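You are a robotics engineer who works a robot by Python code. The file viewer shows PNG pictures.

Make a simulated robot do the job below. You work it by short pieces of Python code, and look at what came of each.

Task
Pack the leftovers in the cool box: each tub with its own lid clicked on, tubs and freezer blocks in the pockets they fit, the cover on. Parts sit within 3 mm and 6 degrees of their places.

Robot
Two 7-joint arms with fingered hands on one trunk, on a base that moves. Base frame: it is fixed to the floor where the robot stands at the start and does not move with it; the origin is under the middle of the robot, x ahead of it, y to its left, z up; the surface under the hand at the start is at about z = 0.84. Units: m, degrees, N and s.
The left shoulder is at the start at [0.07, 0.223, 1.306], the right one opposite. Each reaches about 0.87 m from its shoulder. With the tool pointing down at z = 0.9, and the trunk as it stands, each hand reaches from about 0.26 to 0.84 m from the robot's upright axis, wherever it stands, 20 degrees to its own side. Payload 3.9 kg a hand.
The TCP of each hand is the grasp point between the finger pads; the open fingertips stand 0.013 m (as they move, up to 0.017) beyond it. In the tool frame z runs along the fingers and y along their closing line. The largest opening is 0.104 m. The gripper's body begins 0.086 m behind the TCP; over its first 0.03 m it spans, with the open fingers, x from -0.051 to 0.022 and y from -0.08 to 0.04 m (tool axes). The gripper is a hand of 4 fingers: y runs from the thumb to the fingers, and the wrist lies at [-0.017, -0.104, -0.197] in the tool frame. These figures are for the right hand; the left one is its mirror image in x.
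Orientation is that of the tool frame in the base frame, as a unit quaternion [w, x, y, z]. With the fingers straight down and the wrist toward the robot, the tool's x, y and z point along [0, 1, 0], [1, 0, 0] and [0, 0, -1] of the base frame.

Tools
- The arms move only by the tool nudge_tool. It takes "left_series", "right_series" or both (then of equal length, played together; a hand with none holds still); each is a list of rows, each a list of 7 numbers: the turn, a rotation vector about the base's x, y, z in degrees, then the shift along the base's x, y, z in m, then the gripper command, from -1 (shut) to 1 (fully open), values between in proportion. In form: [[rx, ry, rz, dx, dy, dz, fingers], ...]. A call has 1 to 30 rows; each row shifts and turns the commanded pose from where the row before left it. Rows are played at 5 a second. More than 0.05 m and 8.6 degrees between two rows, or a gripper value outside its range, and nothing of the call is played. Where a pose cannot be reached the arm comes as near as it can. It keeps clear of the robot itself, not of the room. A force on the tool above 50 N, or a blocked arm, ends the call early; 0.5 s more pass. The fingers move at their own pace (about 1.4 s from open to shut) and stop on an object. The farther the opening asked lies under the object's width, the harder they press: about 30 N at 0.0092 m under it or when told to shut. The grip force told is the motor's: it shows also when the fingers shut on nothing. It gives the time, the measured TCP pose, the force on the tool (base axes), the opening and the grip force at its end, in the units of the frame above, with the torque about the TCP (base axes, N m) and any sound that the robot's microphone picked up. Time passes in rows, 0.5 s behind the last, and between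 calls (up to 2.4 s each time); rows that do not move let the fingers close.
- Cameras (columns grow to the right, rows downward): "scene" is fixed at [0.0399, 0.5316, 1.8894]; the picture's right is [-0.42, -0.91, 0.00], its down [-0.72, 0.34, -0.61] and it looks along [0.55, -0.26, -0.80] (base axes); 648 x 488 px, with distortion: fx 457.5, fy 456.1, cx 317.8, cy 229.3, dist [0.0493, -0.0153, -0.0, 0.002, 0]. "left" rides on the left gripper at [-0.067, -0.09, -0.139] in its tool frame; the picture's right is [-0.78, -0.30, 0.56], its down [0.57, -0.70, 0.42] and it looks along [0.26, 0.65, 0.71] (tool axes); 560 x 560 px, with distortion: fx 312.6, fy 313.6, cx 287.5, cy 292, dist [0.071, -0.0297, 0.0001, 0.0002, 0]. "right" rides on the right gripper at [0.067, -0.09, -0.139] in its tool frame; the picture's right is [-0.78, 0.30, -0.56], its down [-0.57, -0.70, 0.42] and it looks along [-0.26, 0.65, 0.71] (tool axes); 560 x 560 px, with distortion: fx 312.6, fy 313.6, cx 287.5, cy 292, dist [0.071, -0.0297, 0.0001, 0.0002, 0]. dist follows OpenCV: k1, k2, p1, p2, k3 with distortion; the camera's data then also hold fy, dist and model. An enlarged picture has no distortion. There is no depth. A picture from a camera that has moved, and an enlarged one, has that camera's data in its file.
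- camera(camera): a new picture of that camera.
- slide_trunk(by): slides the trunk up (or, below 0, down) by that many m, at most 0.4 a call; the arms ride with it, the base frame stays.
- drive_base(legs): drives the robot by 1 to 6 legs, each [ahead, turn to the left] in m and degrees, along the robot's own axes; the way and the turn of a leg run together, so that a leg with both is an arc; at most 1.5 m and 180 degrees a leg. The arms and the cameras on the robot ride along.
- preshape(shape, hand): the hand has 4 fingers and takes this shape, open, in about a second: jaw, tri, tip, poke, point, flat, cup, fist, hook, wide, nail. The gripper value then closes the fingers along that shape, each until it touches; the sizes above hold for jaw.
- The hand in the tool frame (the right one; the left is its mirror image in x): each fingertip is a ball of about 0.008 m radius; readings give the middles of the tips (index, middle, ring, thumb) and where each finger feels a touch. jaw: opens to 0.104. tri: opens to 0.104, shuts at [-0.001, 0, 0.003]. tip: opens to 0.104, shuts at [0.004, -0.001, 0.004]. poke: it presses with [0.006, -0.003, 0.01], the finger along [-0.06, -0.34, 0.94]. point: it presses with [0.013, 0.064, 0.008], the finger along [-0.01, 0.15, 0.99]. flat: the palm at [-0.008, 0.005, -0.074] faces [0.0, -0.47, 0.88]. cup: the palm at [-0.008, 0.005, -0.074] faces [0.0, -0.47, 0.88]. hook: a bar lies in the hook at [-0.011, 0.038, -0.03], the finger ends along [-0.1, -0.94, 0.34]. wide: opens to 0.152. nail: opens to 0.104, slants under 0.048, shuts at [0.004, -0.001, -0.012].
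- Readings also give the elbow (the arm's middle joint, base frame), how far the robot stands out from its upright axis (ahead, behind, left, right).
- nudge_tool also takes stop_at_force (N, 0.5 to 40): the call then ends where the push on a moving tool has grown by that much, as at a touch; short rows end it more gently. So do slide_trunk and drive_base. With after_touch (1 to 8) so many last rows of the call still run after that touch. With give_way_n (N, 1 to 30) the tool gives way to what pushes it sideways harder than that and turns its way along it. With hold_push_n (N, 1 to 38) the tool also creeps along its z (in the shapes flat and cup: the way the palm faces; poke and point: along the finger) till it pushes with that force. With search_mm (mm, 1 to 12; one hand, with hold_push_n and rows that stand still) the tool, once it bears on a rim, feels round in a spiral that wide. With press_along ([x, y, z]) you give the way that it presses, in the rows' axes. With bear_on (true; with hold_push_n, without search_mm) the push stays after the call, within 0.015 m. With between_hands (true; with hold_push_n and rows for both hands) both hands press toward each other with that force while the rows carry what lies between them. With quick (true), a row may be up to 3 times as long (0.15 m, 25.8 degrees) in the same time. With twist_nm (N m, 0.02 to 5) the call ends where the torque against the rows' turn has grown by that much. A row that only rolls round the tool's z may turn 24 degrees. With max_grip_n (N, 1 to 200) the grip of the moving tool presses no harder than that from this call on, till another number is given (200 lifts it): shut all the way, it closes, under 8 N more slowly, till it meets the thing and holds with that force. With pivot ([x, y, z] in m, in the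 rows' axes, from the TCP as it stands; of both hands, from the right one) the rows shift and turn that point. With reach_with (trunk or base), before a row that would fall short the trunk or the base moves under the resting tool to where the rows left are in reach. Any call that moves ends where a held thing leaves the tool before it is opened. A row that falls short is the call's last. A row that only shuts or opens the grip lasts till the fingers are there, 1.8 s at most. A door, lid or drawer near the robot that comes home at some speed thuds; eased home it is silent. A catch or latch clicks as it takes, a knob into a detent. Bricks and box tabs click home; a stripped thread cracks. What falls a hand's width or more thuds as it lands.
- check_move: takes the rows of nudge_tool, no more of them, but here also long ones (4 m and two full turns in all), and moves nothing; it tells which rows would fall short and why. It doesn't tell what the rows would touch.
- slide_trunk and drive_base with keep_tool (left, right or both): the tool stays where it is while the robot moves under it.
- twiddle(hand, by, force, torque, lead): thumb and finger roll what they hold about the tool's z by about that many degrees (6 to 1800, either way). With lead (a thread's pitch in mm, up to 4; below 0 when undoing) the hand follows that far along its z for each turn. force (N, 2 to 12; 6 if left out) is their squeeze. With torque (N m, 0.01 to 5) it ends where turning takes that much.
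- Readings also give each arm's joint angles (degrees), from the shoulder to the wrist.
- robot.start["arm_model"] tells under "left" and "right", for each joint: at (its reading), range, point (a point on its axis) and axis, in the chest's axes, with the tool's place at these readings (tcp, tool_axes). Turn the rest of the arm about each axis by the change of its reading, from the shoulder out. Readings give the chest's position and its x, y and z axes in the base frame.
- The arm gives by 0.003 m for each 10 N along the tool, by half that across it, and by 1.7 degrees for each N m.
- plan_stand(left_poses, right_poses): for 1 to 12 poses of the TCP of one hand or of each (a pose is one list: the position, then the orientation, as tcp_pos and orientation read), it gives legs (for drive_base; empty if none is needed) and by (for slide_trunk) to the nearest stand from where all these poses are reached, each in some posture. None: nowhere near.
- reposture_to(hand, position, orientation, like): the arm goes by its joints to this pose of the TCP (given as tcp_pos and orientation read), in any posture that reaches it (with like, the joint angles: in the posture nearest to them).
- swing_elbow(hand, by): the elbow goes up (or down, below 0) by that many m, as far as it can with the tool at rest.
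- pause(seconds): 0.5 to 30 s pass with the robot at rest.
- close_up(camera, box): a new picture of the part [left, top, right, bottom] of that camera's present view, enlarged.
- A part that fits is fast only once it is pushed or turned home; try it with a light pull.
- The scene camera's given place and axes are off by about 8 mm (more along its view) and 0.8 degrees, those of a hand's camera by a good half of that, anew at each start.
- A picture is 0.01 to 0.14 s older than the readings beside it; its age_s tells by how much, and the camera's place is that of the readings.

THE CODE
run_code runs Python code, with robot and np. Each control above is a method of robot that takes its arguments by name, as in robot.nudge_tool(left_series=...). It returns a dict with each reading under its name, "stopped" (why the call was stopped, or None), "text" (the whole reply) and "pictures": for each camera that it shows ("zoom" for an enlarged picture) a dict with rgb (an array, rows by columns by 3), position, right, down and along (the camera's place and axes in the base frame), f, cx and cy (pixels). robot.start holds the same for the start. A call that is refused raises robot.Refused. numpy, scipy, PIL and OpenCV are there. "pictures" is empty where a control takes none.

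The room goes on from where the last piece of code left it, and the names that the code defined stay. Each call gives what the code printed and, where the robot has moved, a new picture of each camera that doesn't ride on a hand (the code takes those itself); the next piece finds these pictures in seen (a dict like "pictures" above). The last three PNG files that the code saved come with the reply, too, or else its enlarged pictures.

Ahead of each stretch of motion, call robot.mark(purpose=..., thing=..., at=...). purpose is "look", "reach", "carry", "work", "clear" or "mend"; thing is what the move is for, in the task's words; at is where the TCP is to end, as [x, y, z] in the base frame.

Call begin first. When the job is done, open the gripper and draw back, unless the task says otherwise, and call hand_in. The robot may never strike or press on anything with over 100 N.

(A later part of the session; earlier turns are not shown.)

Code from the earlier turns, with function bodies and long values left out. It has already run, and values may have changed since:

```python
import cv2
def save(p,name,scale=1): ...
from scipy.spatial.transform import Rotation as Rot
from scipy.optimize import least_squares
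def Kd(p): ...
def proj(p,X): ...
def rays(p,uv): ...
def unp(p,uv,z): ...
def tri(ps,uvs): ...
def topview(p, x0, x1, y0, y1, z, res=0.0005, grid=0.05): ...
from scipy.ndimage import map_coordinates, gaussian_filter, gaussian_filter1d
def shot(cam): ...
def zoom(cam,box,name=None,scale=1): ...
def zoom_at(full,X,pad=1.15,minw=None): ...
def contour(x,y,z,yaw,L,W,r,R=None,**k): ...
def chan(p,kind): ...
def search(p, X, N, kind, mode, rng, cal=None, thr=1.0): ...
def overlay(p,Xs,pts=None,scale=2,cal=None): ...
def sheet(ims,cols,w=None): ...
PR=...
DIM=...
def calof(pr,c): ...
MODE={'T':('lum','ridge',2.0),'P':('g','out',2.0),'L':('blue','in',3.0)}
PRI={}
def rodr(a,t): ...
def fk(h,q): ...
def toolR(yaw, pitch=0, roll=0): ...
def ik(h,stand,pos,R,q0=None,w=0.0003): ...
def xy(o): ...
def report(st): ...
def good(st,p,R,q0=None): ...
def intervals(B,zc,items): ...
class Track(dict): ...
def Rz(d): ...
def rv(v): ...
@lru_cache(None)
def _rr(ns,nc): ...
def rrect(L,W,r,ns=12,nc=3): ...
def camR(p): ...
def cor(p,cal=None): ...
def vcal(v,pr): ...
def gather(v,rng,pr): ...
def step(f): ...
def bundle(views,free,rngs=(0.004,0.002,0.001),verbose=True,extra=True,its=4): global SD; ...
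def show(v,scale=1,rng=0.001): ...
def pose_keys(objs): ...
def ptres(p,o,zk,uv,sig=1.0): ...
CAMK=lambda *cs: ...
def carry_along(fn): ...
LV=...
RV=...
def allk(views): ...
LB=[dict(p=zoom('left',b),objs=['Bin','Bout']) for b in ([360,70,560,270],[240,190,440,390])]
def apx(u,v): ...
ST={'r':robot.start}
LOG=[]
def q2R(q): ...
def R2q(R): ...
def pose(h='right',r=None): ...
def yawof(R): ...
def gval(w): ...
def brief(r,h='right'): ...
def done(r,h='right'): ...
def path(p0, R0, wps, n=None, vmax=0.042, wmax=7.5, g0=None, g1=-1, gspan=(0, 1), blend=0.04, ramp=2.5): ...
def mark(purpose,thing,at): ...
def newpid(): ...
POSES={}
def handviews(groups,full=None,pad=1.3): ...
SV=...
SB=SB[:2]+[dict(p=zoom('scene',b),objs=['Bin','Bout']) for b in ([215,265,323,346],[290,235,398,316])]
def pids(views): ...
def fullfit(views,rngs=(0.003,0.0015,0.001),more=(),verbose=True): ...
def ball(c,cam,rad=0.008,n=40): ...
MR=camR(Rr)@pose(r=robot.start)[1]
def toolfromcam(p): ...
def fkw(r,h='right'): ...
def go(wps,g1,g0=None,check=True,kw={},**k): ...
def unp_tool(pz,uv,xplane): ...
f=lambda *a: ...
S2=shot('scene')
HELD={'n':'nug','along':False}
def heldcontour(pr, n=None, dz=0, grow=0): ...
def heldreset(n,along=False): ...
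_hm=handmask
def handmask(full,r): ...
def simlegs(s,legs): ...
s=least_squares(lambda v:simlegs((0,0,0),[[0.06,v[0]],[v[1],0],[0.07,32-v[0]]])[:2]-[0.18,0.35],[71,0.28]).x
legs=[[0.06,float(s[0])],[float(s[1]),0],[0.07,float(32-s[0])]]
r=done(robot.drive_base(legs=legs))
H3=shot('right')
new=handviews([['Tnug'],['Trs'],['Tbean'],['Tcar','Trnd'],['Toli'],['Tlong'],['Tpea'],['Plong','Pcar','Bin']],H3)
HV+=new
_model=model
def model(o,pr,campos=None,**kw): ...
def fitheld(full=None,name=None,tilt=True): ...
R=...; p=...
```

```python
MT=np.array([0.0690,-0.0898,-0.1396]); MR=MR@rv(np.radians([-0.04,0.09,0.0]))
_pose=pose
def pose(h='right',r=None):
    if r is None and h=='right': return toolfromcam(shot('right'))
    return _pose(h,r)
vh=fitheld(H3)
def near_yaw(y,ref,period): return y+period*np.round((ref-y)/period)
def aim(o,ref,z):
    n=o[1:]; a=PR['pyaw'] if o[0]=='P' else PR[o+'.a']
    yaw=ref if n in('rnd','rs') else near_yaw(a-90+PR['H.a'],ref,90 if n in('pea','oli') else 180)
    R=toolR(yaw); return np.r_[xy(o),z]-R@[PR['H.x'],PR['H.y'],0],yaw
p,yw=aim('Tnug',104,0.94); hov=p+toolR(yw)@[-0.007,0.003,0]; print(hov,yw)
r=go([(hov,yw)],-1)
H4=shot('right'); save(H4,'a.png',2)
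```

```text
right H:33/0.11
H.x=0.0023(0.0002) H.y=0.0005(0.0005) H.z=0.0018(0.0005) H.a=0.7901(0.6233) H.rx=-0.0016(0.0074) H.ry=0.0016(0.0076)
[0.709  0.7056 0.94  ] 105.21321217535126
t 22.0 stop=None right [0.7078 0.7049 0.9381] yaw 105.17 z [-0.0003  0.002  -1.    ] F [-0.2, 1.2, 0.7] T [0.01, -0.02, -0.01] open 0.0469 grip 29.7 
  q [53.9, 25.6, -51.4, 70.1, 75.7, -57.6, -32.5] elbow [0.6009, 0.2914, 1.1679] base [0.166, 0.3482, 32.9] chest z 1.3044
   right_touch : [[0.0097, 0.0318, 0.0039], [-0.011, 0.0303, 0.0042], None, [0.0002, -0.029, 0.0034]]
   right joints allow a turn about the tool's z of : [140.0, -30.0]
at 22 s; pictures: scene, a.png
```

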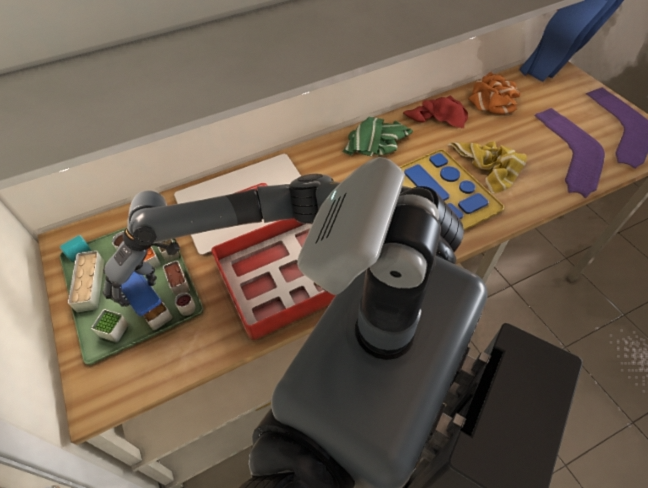

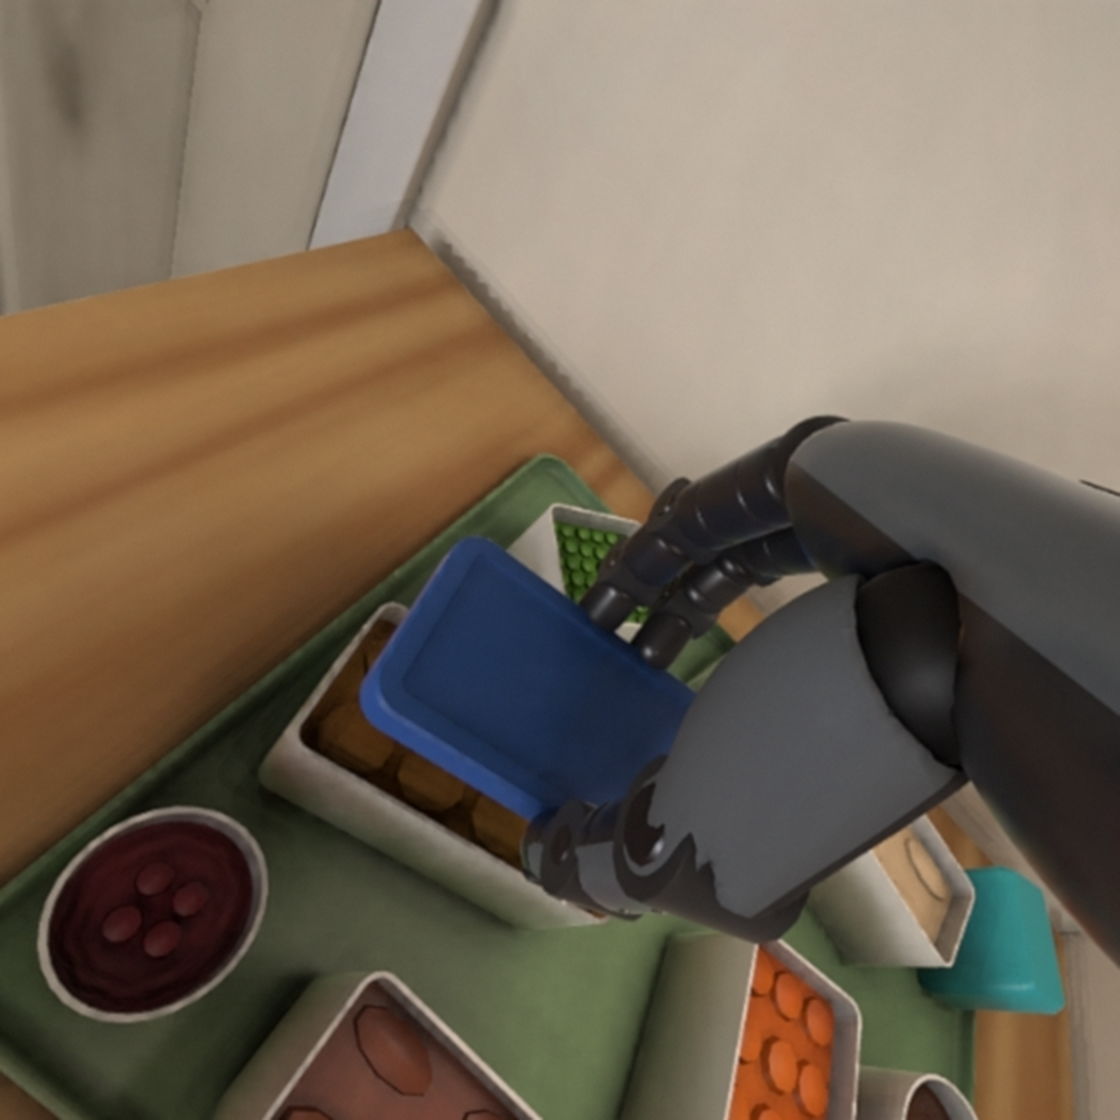

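```python
new=handviews([['Tnug'],['Trs'],['Tbean'],['Tcar'],['Tpea']],H4); HV+=new
fullfit(SV+LV+RV+HV+SB+LB,rngs=(0.003,0.0015,0.001),more=['z0'],verbose=False)
bundle(new,[],rngs=(0.001,),its=1) if False else None
vh=fitheld(H4)
print(aim('Tnug',104,0.9),pose()[0],yawof(pose()[1]))
save(sheet([show(v) for v in new+[vh]],3),'a.png')
```

```text
hl=0.0097(0.0002) dl=0.0030(0.0001) dp=0.0013(0.0000) rt=0.0055(0.0002) rl=0.0094(0.0003) rp=0.0063(0.0002) W1=0.0532(0.0001) W2=0.0401(0.0001) Llong=0.1503(0.0002) Lnug=0.1102(0.0002) Lcar=0.0822(0.0002) Lbean=0.0753(0.0002) pyaw=91.5620(0.0669) scene0=0.0063(0.0009) scene1=0.0073(0.0012) scene2=-0.0186(0.0008) scene3=-0.0053(0.0015) scene4=0.0103(0.0012) scene5=-0.0051(0.0012) right0=-0.0044(0.0011) right1=0.0080(0.0009) right2=-0.0071(0.0010) right3=-0.0053(0.0006) right4=-0.0006(0.0005) right5=0.0053(0.0006) zl=0.8543(0.0006) zp=0.8616(0.0009) zt=0.8959(0.0008) Lb=0.0583(0.0002) Wb=0.0303(0.0002) Li=0.3597(0.0005) Wi=0.2441(0.0004) tw=0.0058(0.0003) zr=0.9182(0.0009) z0=0.8475(0.0010)
v1_ [-0.08  0.02 -0.  ] [-0.1 -0.4 -0.4]
v2_ [0.02 0.01 0.05] [0.2 0.  0.6]
v3_ [ 0.02 -0.   -0.03] [ 0.2 -0.  -0. ]
v4_ [ 0.01 -0.   -0.01] [ 0.1 -0.   0.1]
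v5_ [ 0.02 -0.01 -0.01] [-0.6 -0.1 -0.4]
v6_ [ 0. -0. -0.] [0.2 0.5 0.2]
right H:34/0.31
H.x=0.0015(0.0002) H.y=-0.0011(0.0005) H.z=0.0020(0.0005) H.a=1.6398(0.7433) H.rx=-0.0010(0.0074) H.ry=-0.0013(0.0076)
(array([0.7006, 0.7016, 0.9   ]), np.float64(106.07781530761206)) [0.7076 0.7084 0.9393] 105.2707258822165
at 22 s; pictures: a.png
```

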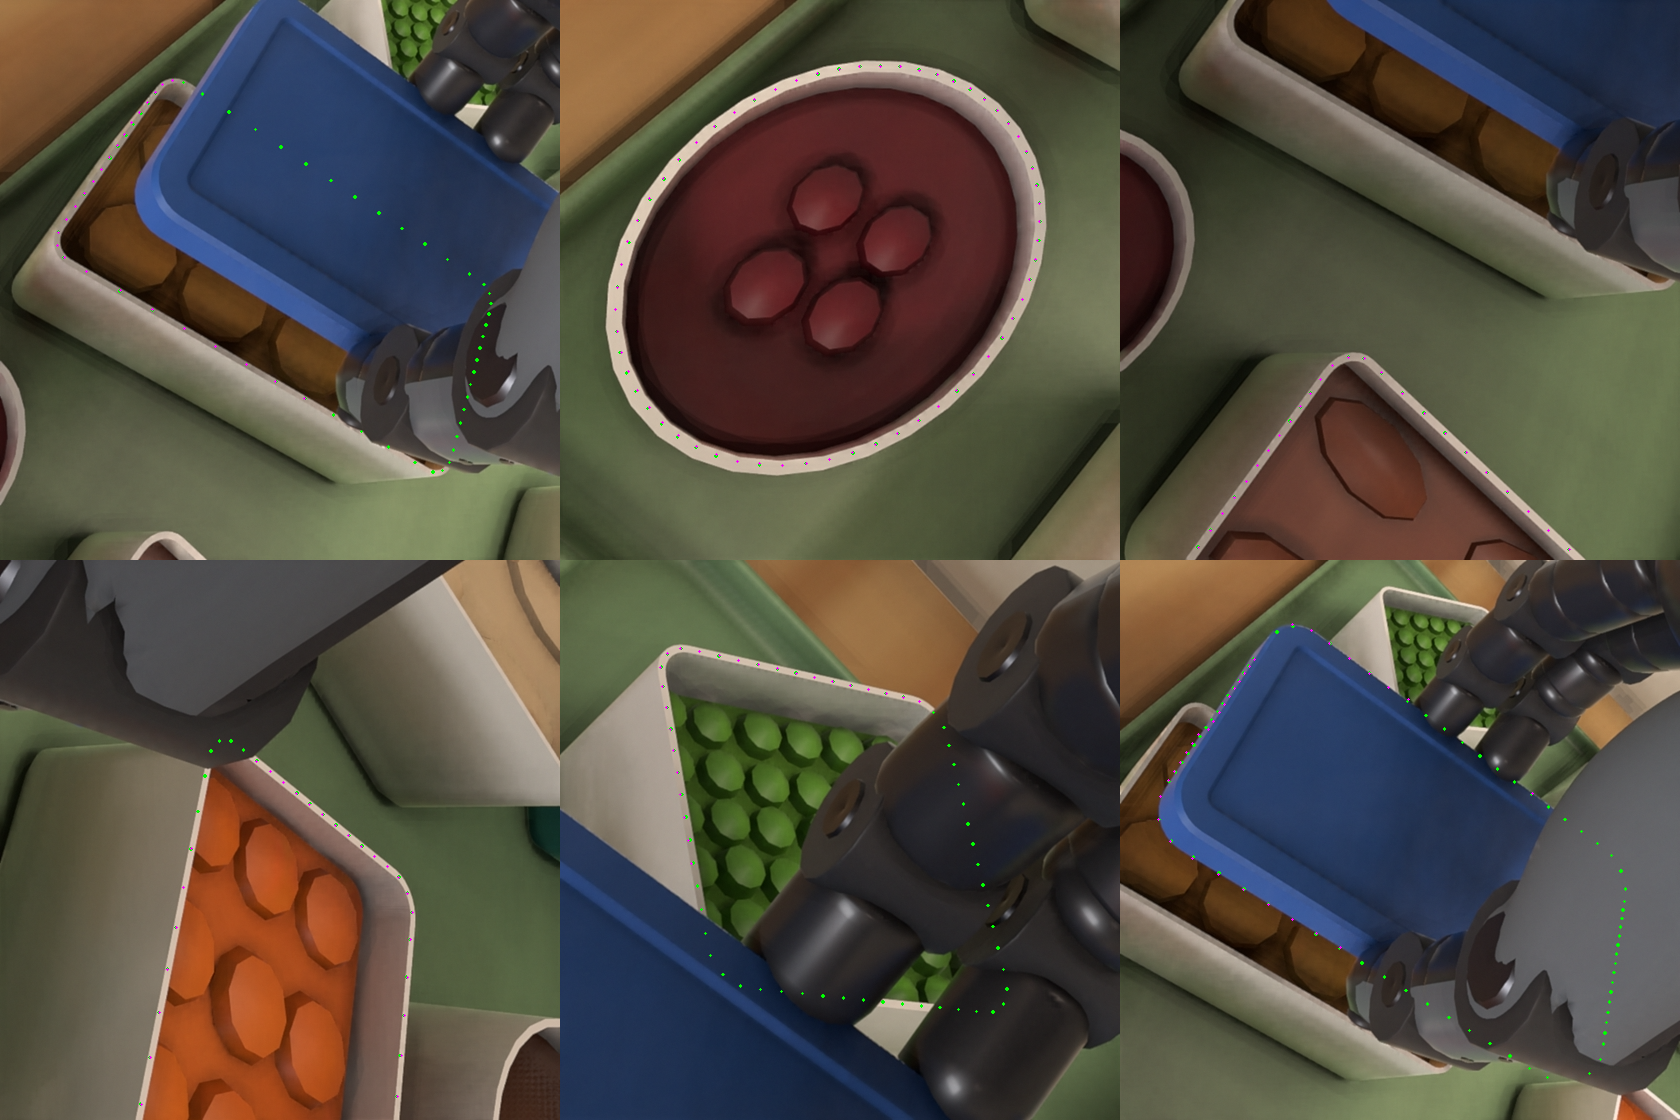

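```python
_chan=chan
def chan(p,kind):
    if kind!='lin': return _chan(p,kind)
    if '_lin' not in p:
        im=p['rgb'].astype(np.float32); p['_lin']=gaussian_filter(im[...,2]-im[...,0],0.7)
    return p['_lin']
MODE['H']=('lin','in',1.5)
vh=fitheld(H4)
g=gather(vh,0.001,PR)[0]; o,m,n,ok,mp,pos=g
print((((proj(cor(vh['p']),model('H',PR,pos)[0])-m)*n).sum(1)*mp*1000)[ok].round(2))
print(aim('Tnug',104,0.9),np.array(xy('Tnug')),PR['Tnug.a'])
save(show(vh,2),'a.png')
```

```text
right H:35/0.21
H.x=0.0016(0.0002) H.y=-0.0008(0.0005) H.z=0.0020(0.0005) H.a=1.3344(0.6651) H.rx=-0.0009(0.0073) H.ry=-0.0008(0.0075)
[ 0.02 -0.11 -0.14 -0.22 -0.26 -0.34 -0.28  0.73  0.67  0.63  0.59  0.52  0.46  0.45  0.38  0.32 -0.59 -0.31 -0.11  0.    0.03  0.03  0.07 -0.24 -0.07  0.2
  0.1   0.04 -0.02 -0.09 -0.18 -0.23 -0.2  -0.16 -0.03]
(array([0.7008, 0.7014, 0.9   ]), np.float64(105.77234252952371)) [0.6995 0.7001] 14.437973289922388
at 22 s; pictures: a.png
```

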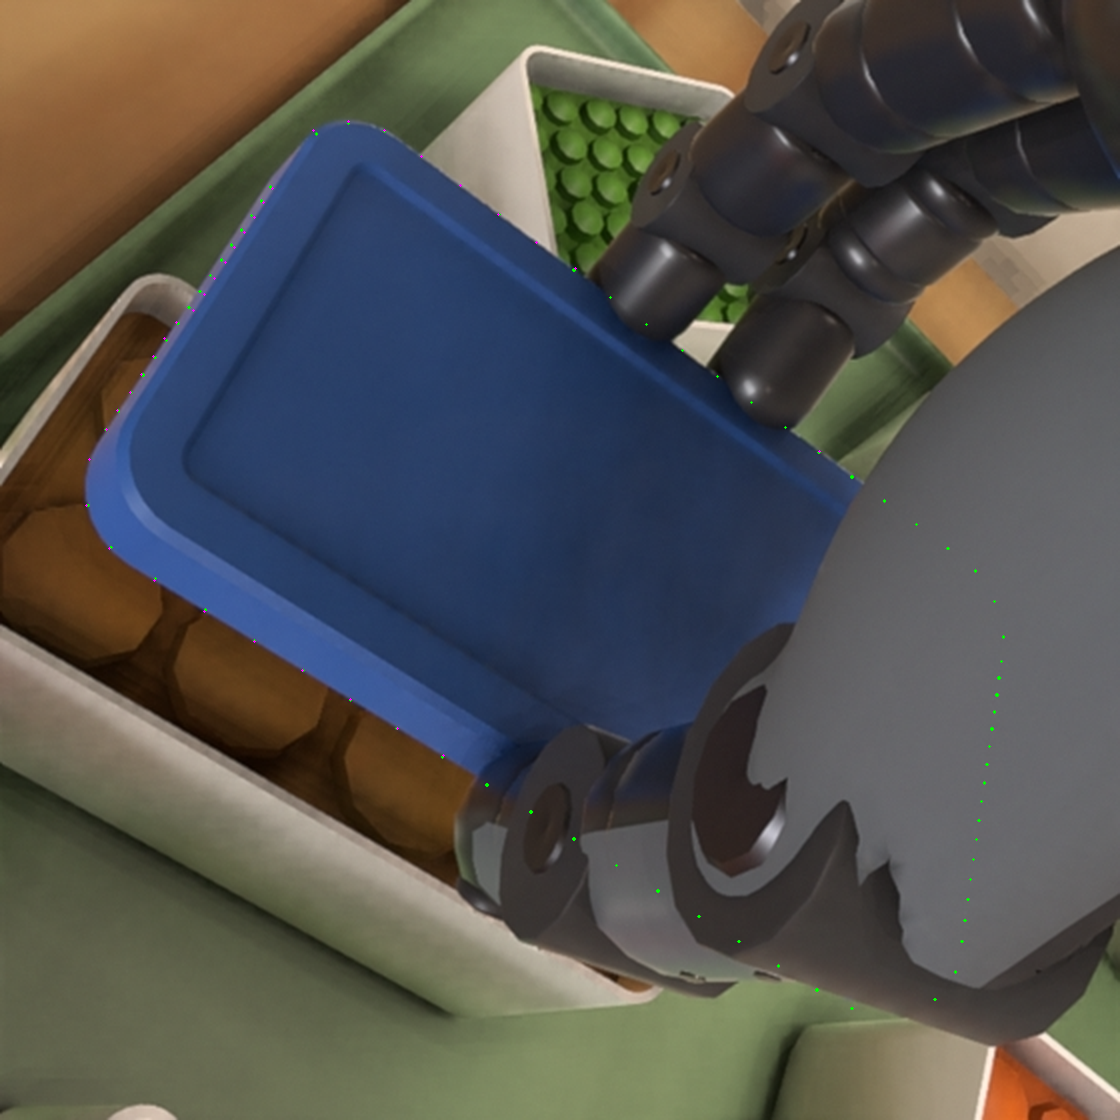

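```python
MT=np.array([0.067,-0.09,-0.139])
_gather=gather
def gather(v,rng,pr):
    out=_gather(v,rng,pr)
    for o,m,n,ok,mp,pos in out:
        if o=='H':   # leave out sides seen at a grazing angle, except for their corners
            X,N=model(o,pr,pos); d=pos-X; f=(d*N).sum(1)/np.linalg.norm(d,axis=1); ok&=(f<0.01)|(f>0.16)
    return out
vh=fitheld(H4)
def viewshift(pid):
    return camR(POSES[pid][0]).T@calof(PR,pid)[3:]
p,yw=aim('Tnug',104,0.9115); p=p-viewshift(new[0]['pid'])*[1,1,0]; print(p,yw)
r=go([(p+[0,0,0.008],yw),(p,yw)],-1,vmax=0.015,blend=0.006)
q,Rq=pose(); print('err mm',(q-p)*1000,yawof(Rq)-yw,Rq[:,2])
z=zoom('right',[150,230,390,470]); z['cam']='right'
save(overlay(z,[model('Tnug',PR)[0]],scale=2),'a.png')
```

```text
right H:19/0.05
H.x=-0.0001(0.0004) H.y=-0.0009(0.0005) H.z=0.0021(0.0005) H.a=0.6712(0.7978) H.rx=0.0006(0.0074) H.ry=0.0003(0.0076)
[0.6987 0.701  0.9115] 105.10921440129326
t 23.3 stop=None right [0.7011 0.6965 0.9094] yaw 105.06 z [ 0.0015  0.0042 -1.    ] F [-0.7, 0.0, -0.6] T [0.0, 0.03, 0.04] open 0.0469 grip 30.3 
  q [51.2, 25.2, -52.3, 70.1, 74.4, -55.2, -33.3] elbow [0.5926, 0.2873, 1.1572] base [0.166, 0.3482, 32.9] chest z 1.3044
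   right_touch : [[0.0102, 0.0315, 0.0038], [-0.0113, 0.0302, 0.0042], None, [-0.0005, -0.0301, 0.0029]]
   right joints allow a turn about the tool's z of : [140.0, -30.0]
err mm [ 0.7235 -2.5358 -1.1529] -0.024656132466120084 [ 0.0008  0.0011 -1.    ]
at 23 s; pictures: scene, a.png
```

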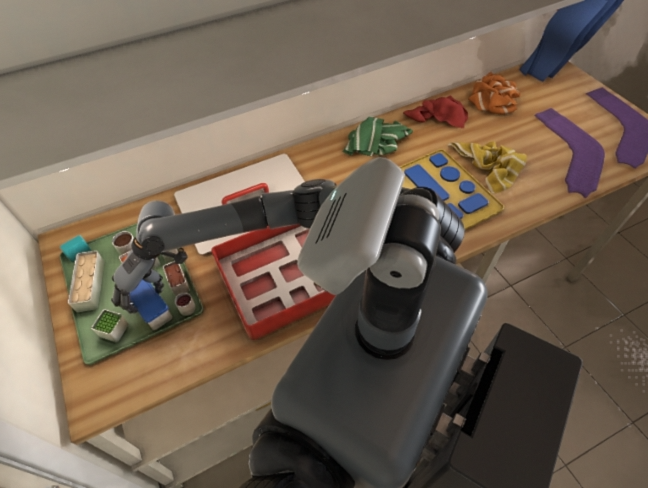

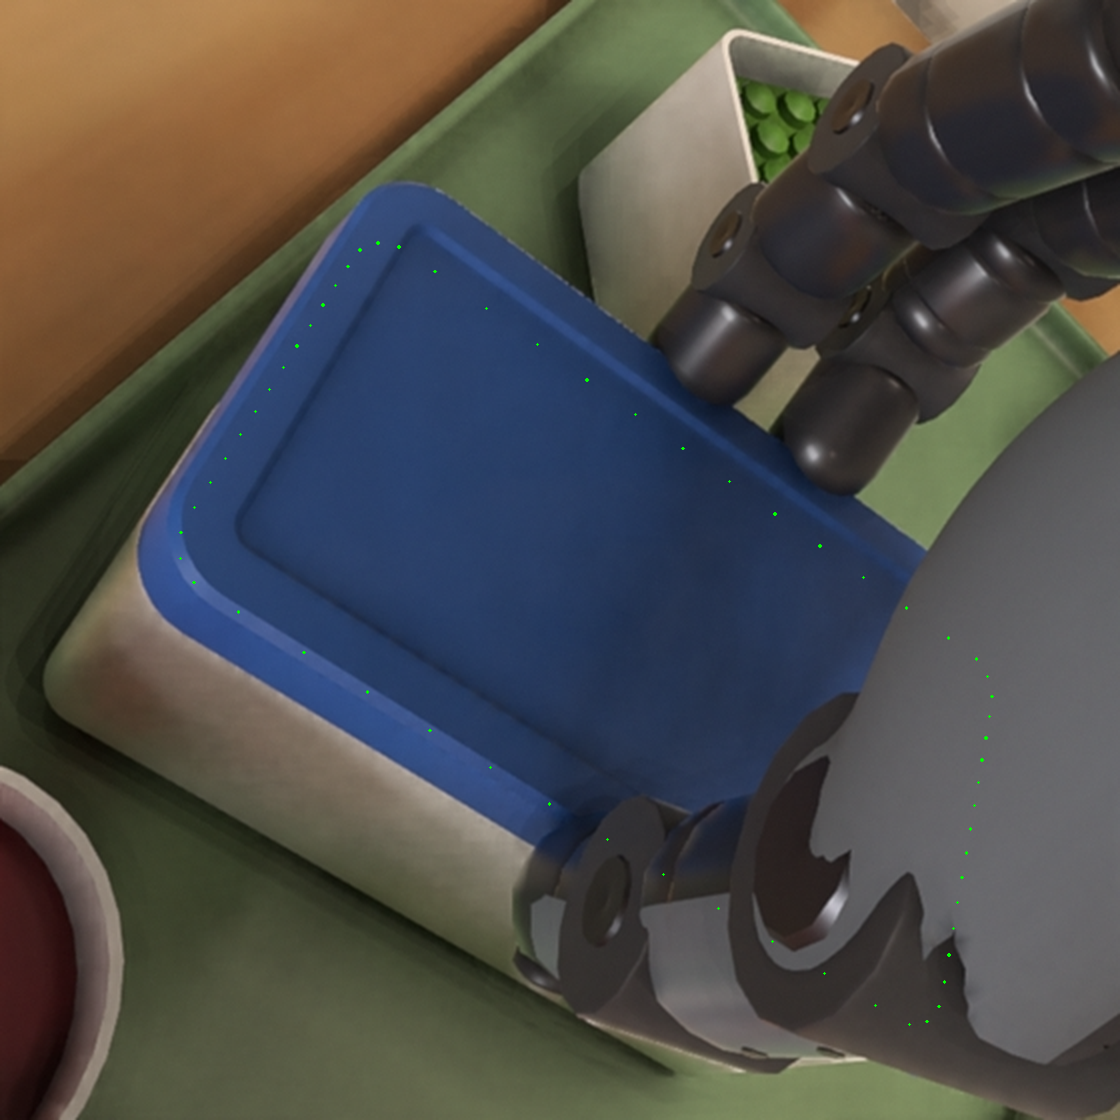

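```python
def localize(groups,full=None,name=None):
    vs=handviews(groups,full); pid=vs[0]['pid']; old={k:PRI[k] for k in CAMK(pid)}
    for i in range(3,6): PRI[pid+str(i)]=(0,0.003)
    bundle(vs,CAMK(pid),rngs=(0.004,0.002,0.001),extra=False)
    print('view shift mm',viewshift(pid)*1000,'rot',np.degrees(calof(PR,pid)[:3]),'sd',np.array([SD[k] for k in CAMK(pid)[3:]])*1000)
    PRI.update(old)
    if name: save(sheet([show(v) for v in vs],3),name)
    return vs
new=localize([['Trs'],['Tbean'],['Tpea'],['Tcar']],name='a.png')
r=ST['r'];print(pose()[0],r['right_tcp_pos'],fkw(r)[0], p)
r=LOG[-2];print(toolfromcam(H4)[0],r['right_tcp_pos'],fkw(r)[0])
```

```text
v7_ Trs:60/0.08 Tbean:23/0.05 Tpea:16/0.11 Tcar:31/0.12
view shift mm [-0.7992  2.3595  0.862 ] rot [-0.038   0.0066  0.0133] sd [0.2138 0.1905 0.1866]
[0.6994 0.6985 0.9103] [0.7011, 0.6965, 0.9094] [0.6995 0.6977 0.9099] [0.6987 0.701  0.9115]
[0.7056 0.7081 0.9399] [0.7078, 0.7049, 0.9381] [0.7066 0.7047 0.938 ]
at 23 s; pictures: a.png
```

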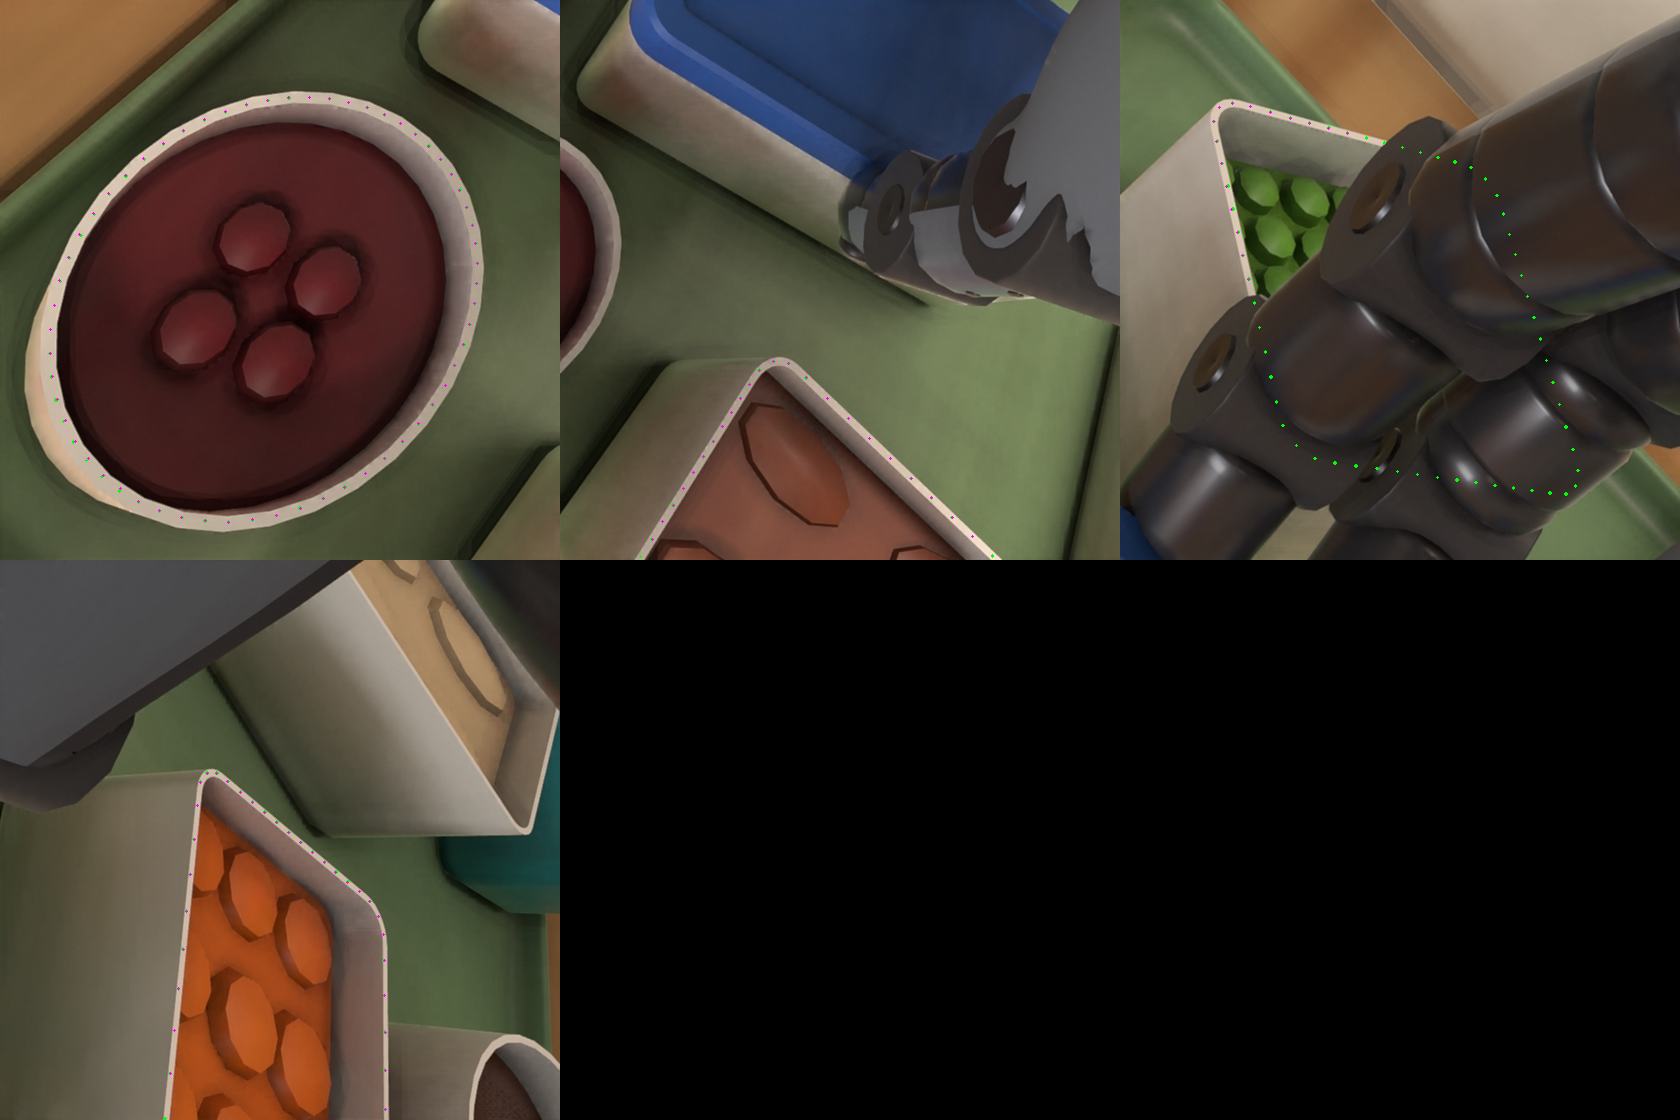

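```python
HV+=new
mark('work','lid of the nugget tub',[*xy('Tnug'),0.899])
r=done(robot.nudge_tool(right_series=[[0,0,0,0,0,-0.0015,-1]]*12,stop_at_force=6))
print(pose()[0],r['right_fingertips'])
z=zoom('right',[150,230,390,470],'a.png',2)
```

```text
t 26.2 stop=stopped in row 12 (right hand): the force on the tool changed by as much as was asked; the commanded pose now lies on the row's line, as far along as the tool got right [0.6995 0.6986 0.9009] yaw 105.17 z [-0.0022  0.0017 -1.    ] F [0.2, -0.7, 0.4] T [0.02, -0.02, 0.02] open 0.0469 grip 30.1 
  q [51.0, 24.2, -52.4, 68.2, 74.6, -54.6, -34.7] elbow [0.5918, 0.2913, 1.1532] base [0.166, 0.3482, 32.9] chest z 1.3043
   right_touch : [[0.0099, 0.0307, 0.0042], [-0.0113, 0.0305, 0.0037], None, [0.0, -0.0298, 0.0029]]
   right joints allow a turn about the tool's z of : [140.0, -30.0]
   stopped in row 12 (right hand) : the force on the tool changed by as much as was asked; the commanded pose now lies on the row's line, as far along as the tool got
[0.7009 0.6999 0.9023] [[0.0098, 0.0346, 0.0041], [-0.0111, 0.0352, 0.0035], [-0.0298, -0.0042, -0.064], [0.0007, -0.0333, 0.0026]]
at 26 s; pictures: scene, a.png
```

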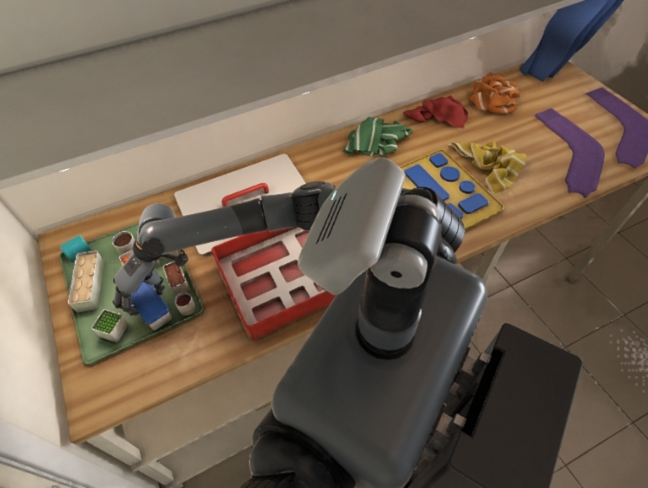

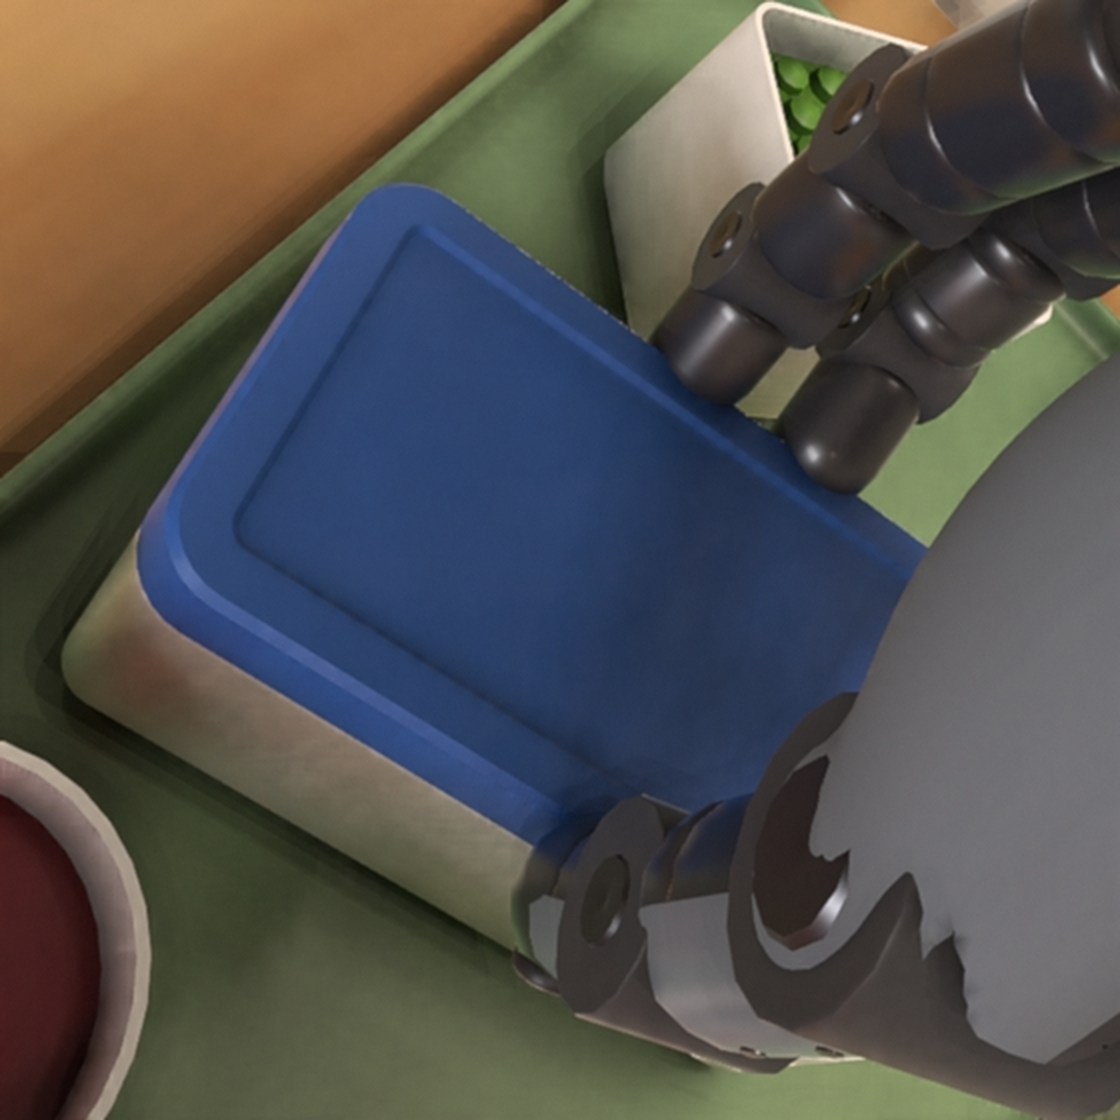

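```python
r=done(robot.nudge_tool(right_series=[[0,0,0,0,0,0,-1]]*5,hold_push_n=20))
print(r['text'][-600:]); print(pose()[0],r['right_fingertips'])
z=zoom('right',[150,230,390,470],'a.png',2)
```

```text
t 27.6 stop=None right [0.6993 0.6992 0.8978] yaw 105.29 z [ 0.0009  0.0082 -1.    ] F [-1.4, -2.2, 18.4] T [-0.05, -0.03, 0.0] open 0.0469 grip 30.3 
  q [51.1, 23.4, -52.4, 66.6, 74.8, -54.0, -35.9] elbow [0.5888, 0.2947, 1.1528] base [0.166, 0.3482, 32.9] chest z 1.3054
   left_mean force : [-0.02, 0.21, -0.12]
   right_mean force : [-0.37, -1.22, 13.72]
   right_touch : [[0.0099, 0.0305, 0.0044], [-0.0109, 0.0302, 0.0029], None, [0.0002, -0.0303, 0.0029]]
   right joints allow a turn about the tool's z of : [140.0, -30.0]
   heard : snap
.0031], [-0.0298, -0.0042, -0.064], [-0.0002, -0.035, 0.0035]]
right_touch: [[0.0099, 0.0305, 0.0044], [-0.0109, 0.0302, 0.0029], -, [0.0002, -0.0303, 0.0029]]
right_joint angles: [51.1, 23.4, -52.4, 66.6, 74.8, -54.0, -35.9]
right_elbow: [0.5888, 0.2947, 1.1528]
right joints allow a turn about the tool's z of: [140.0, -30.0]
trunk travel left (down, up): [-0.757, 0.183]
robot x, y, heading: [0.166, 0.3482, 32.9]
stands out: [0.693, 0.239, 0.399, 0.357]
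chest position: [0.163, 0.3469, 1.3054]
chest axes: [[0.8388, 0.5445, 0.0028], [-0.5445, 0.8388, 0.0001], [-0.0023, -0.0017, 1.0]]
heard: snap
[0.6997 0.7001 0.898 ] [[0.0095, 0.0347, 0.0037], [-0.0104, 0.0336, 0.0031], [-0.0298, -0.0042, -0.064], [-0.0002, -0.035, 0.0035]]
at 28 s; pictures: scene, a.png
```

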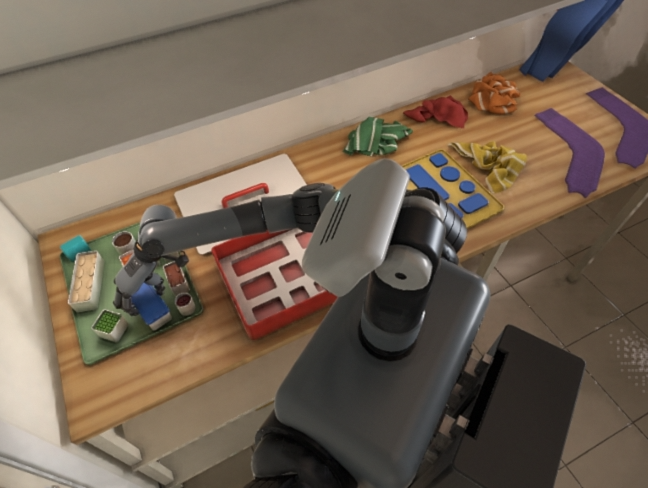

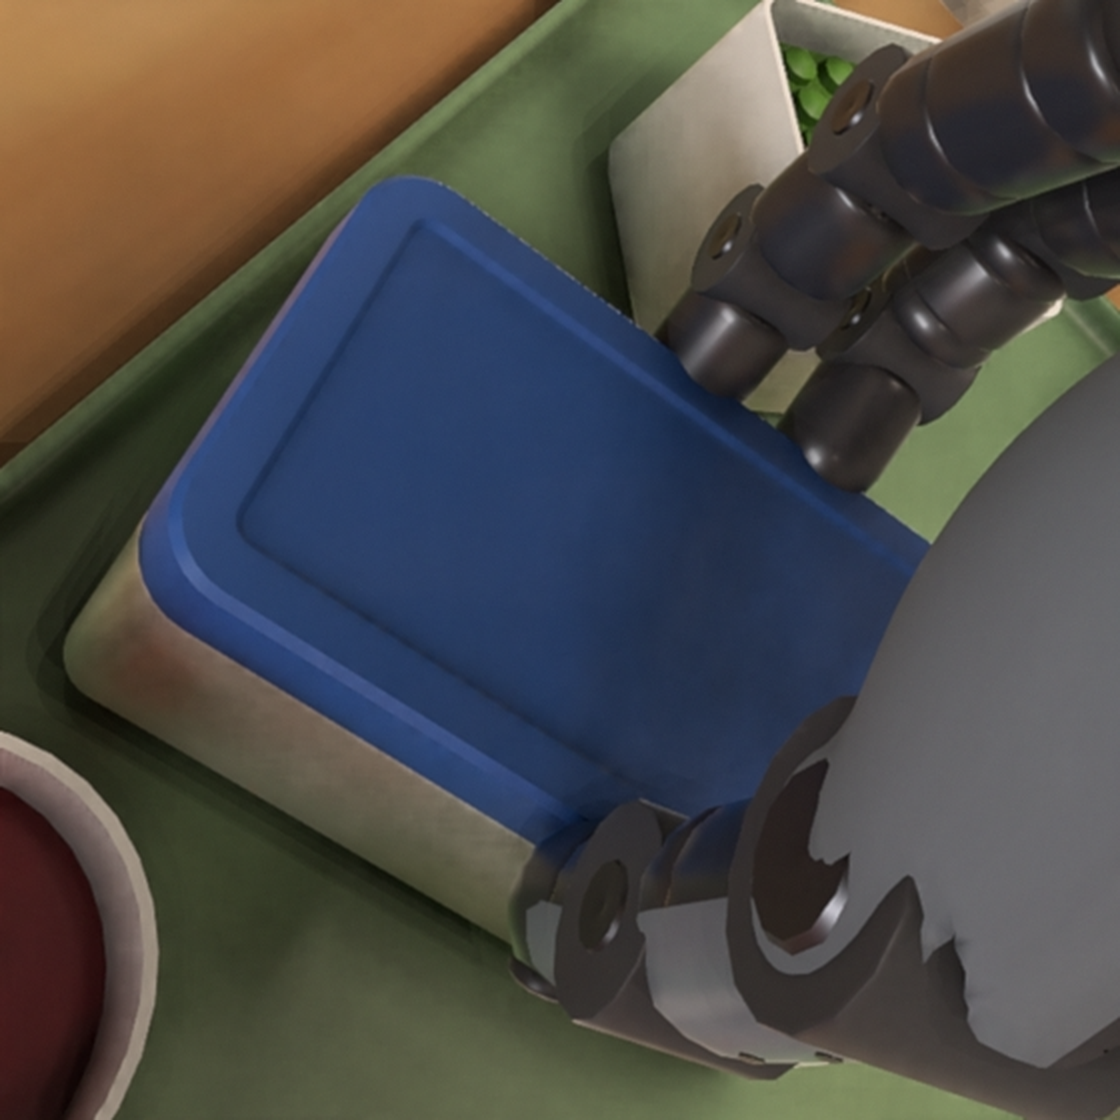

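```python
mark('carry','nugget tub',[*xy('Pnug'),0.905])
r=done(robot.nudge_tool(right_series=[[0,0,0,0,0,d,-1] for d in (0.006,0.008,0.008,0.006,0,0)]))
print(pose()[0],r['right_fingertips'])
z=zoom('right',[100,230,340,470],'a.png',2)
zs=zoom('scene',[100,255,208,336],'b.png',2)
```

```text
t 29.1 stop=None right [0.7017 0.6977 0.9143] yaw 105.29 z [-0.002  -0.0003 -1.    ] F [-0.4, -0.9, -2.4] T [0.01, 0.0, -0.01] open 0.0468 grip 29.9 
  q [51.3, 25.2, -51.7, 70.1, 74.4, -56.1, -33.4] elbow [0.5938, 0.2852, 1.1572] base [0.166, 0.3482, 32.9] chest z 1.3035
   left_mean force : [0.31, -0.35, 0.15]
   right_mean force : [-0.58, -0.05, -1.61]
   right_touch : [[0.0096, 0.0297, 0.0038], [-0.0116, 0.03, 0.0044], None, [-0.0007, -0.0285, 0.0029]]
   right joints allow a turn about the tool's z of : [140.0, -30.0]
[0.7006 0.6986 0.9147] [[0.0095, 0.0347, 0.0037], [-0.0114, 0.0341, 0.004], [-0.0298, -0.0042, -0.064], [-0.0007, -0.0348, 0.0025]]
at 29 s; pictures: scene, a.png, b.png
```

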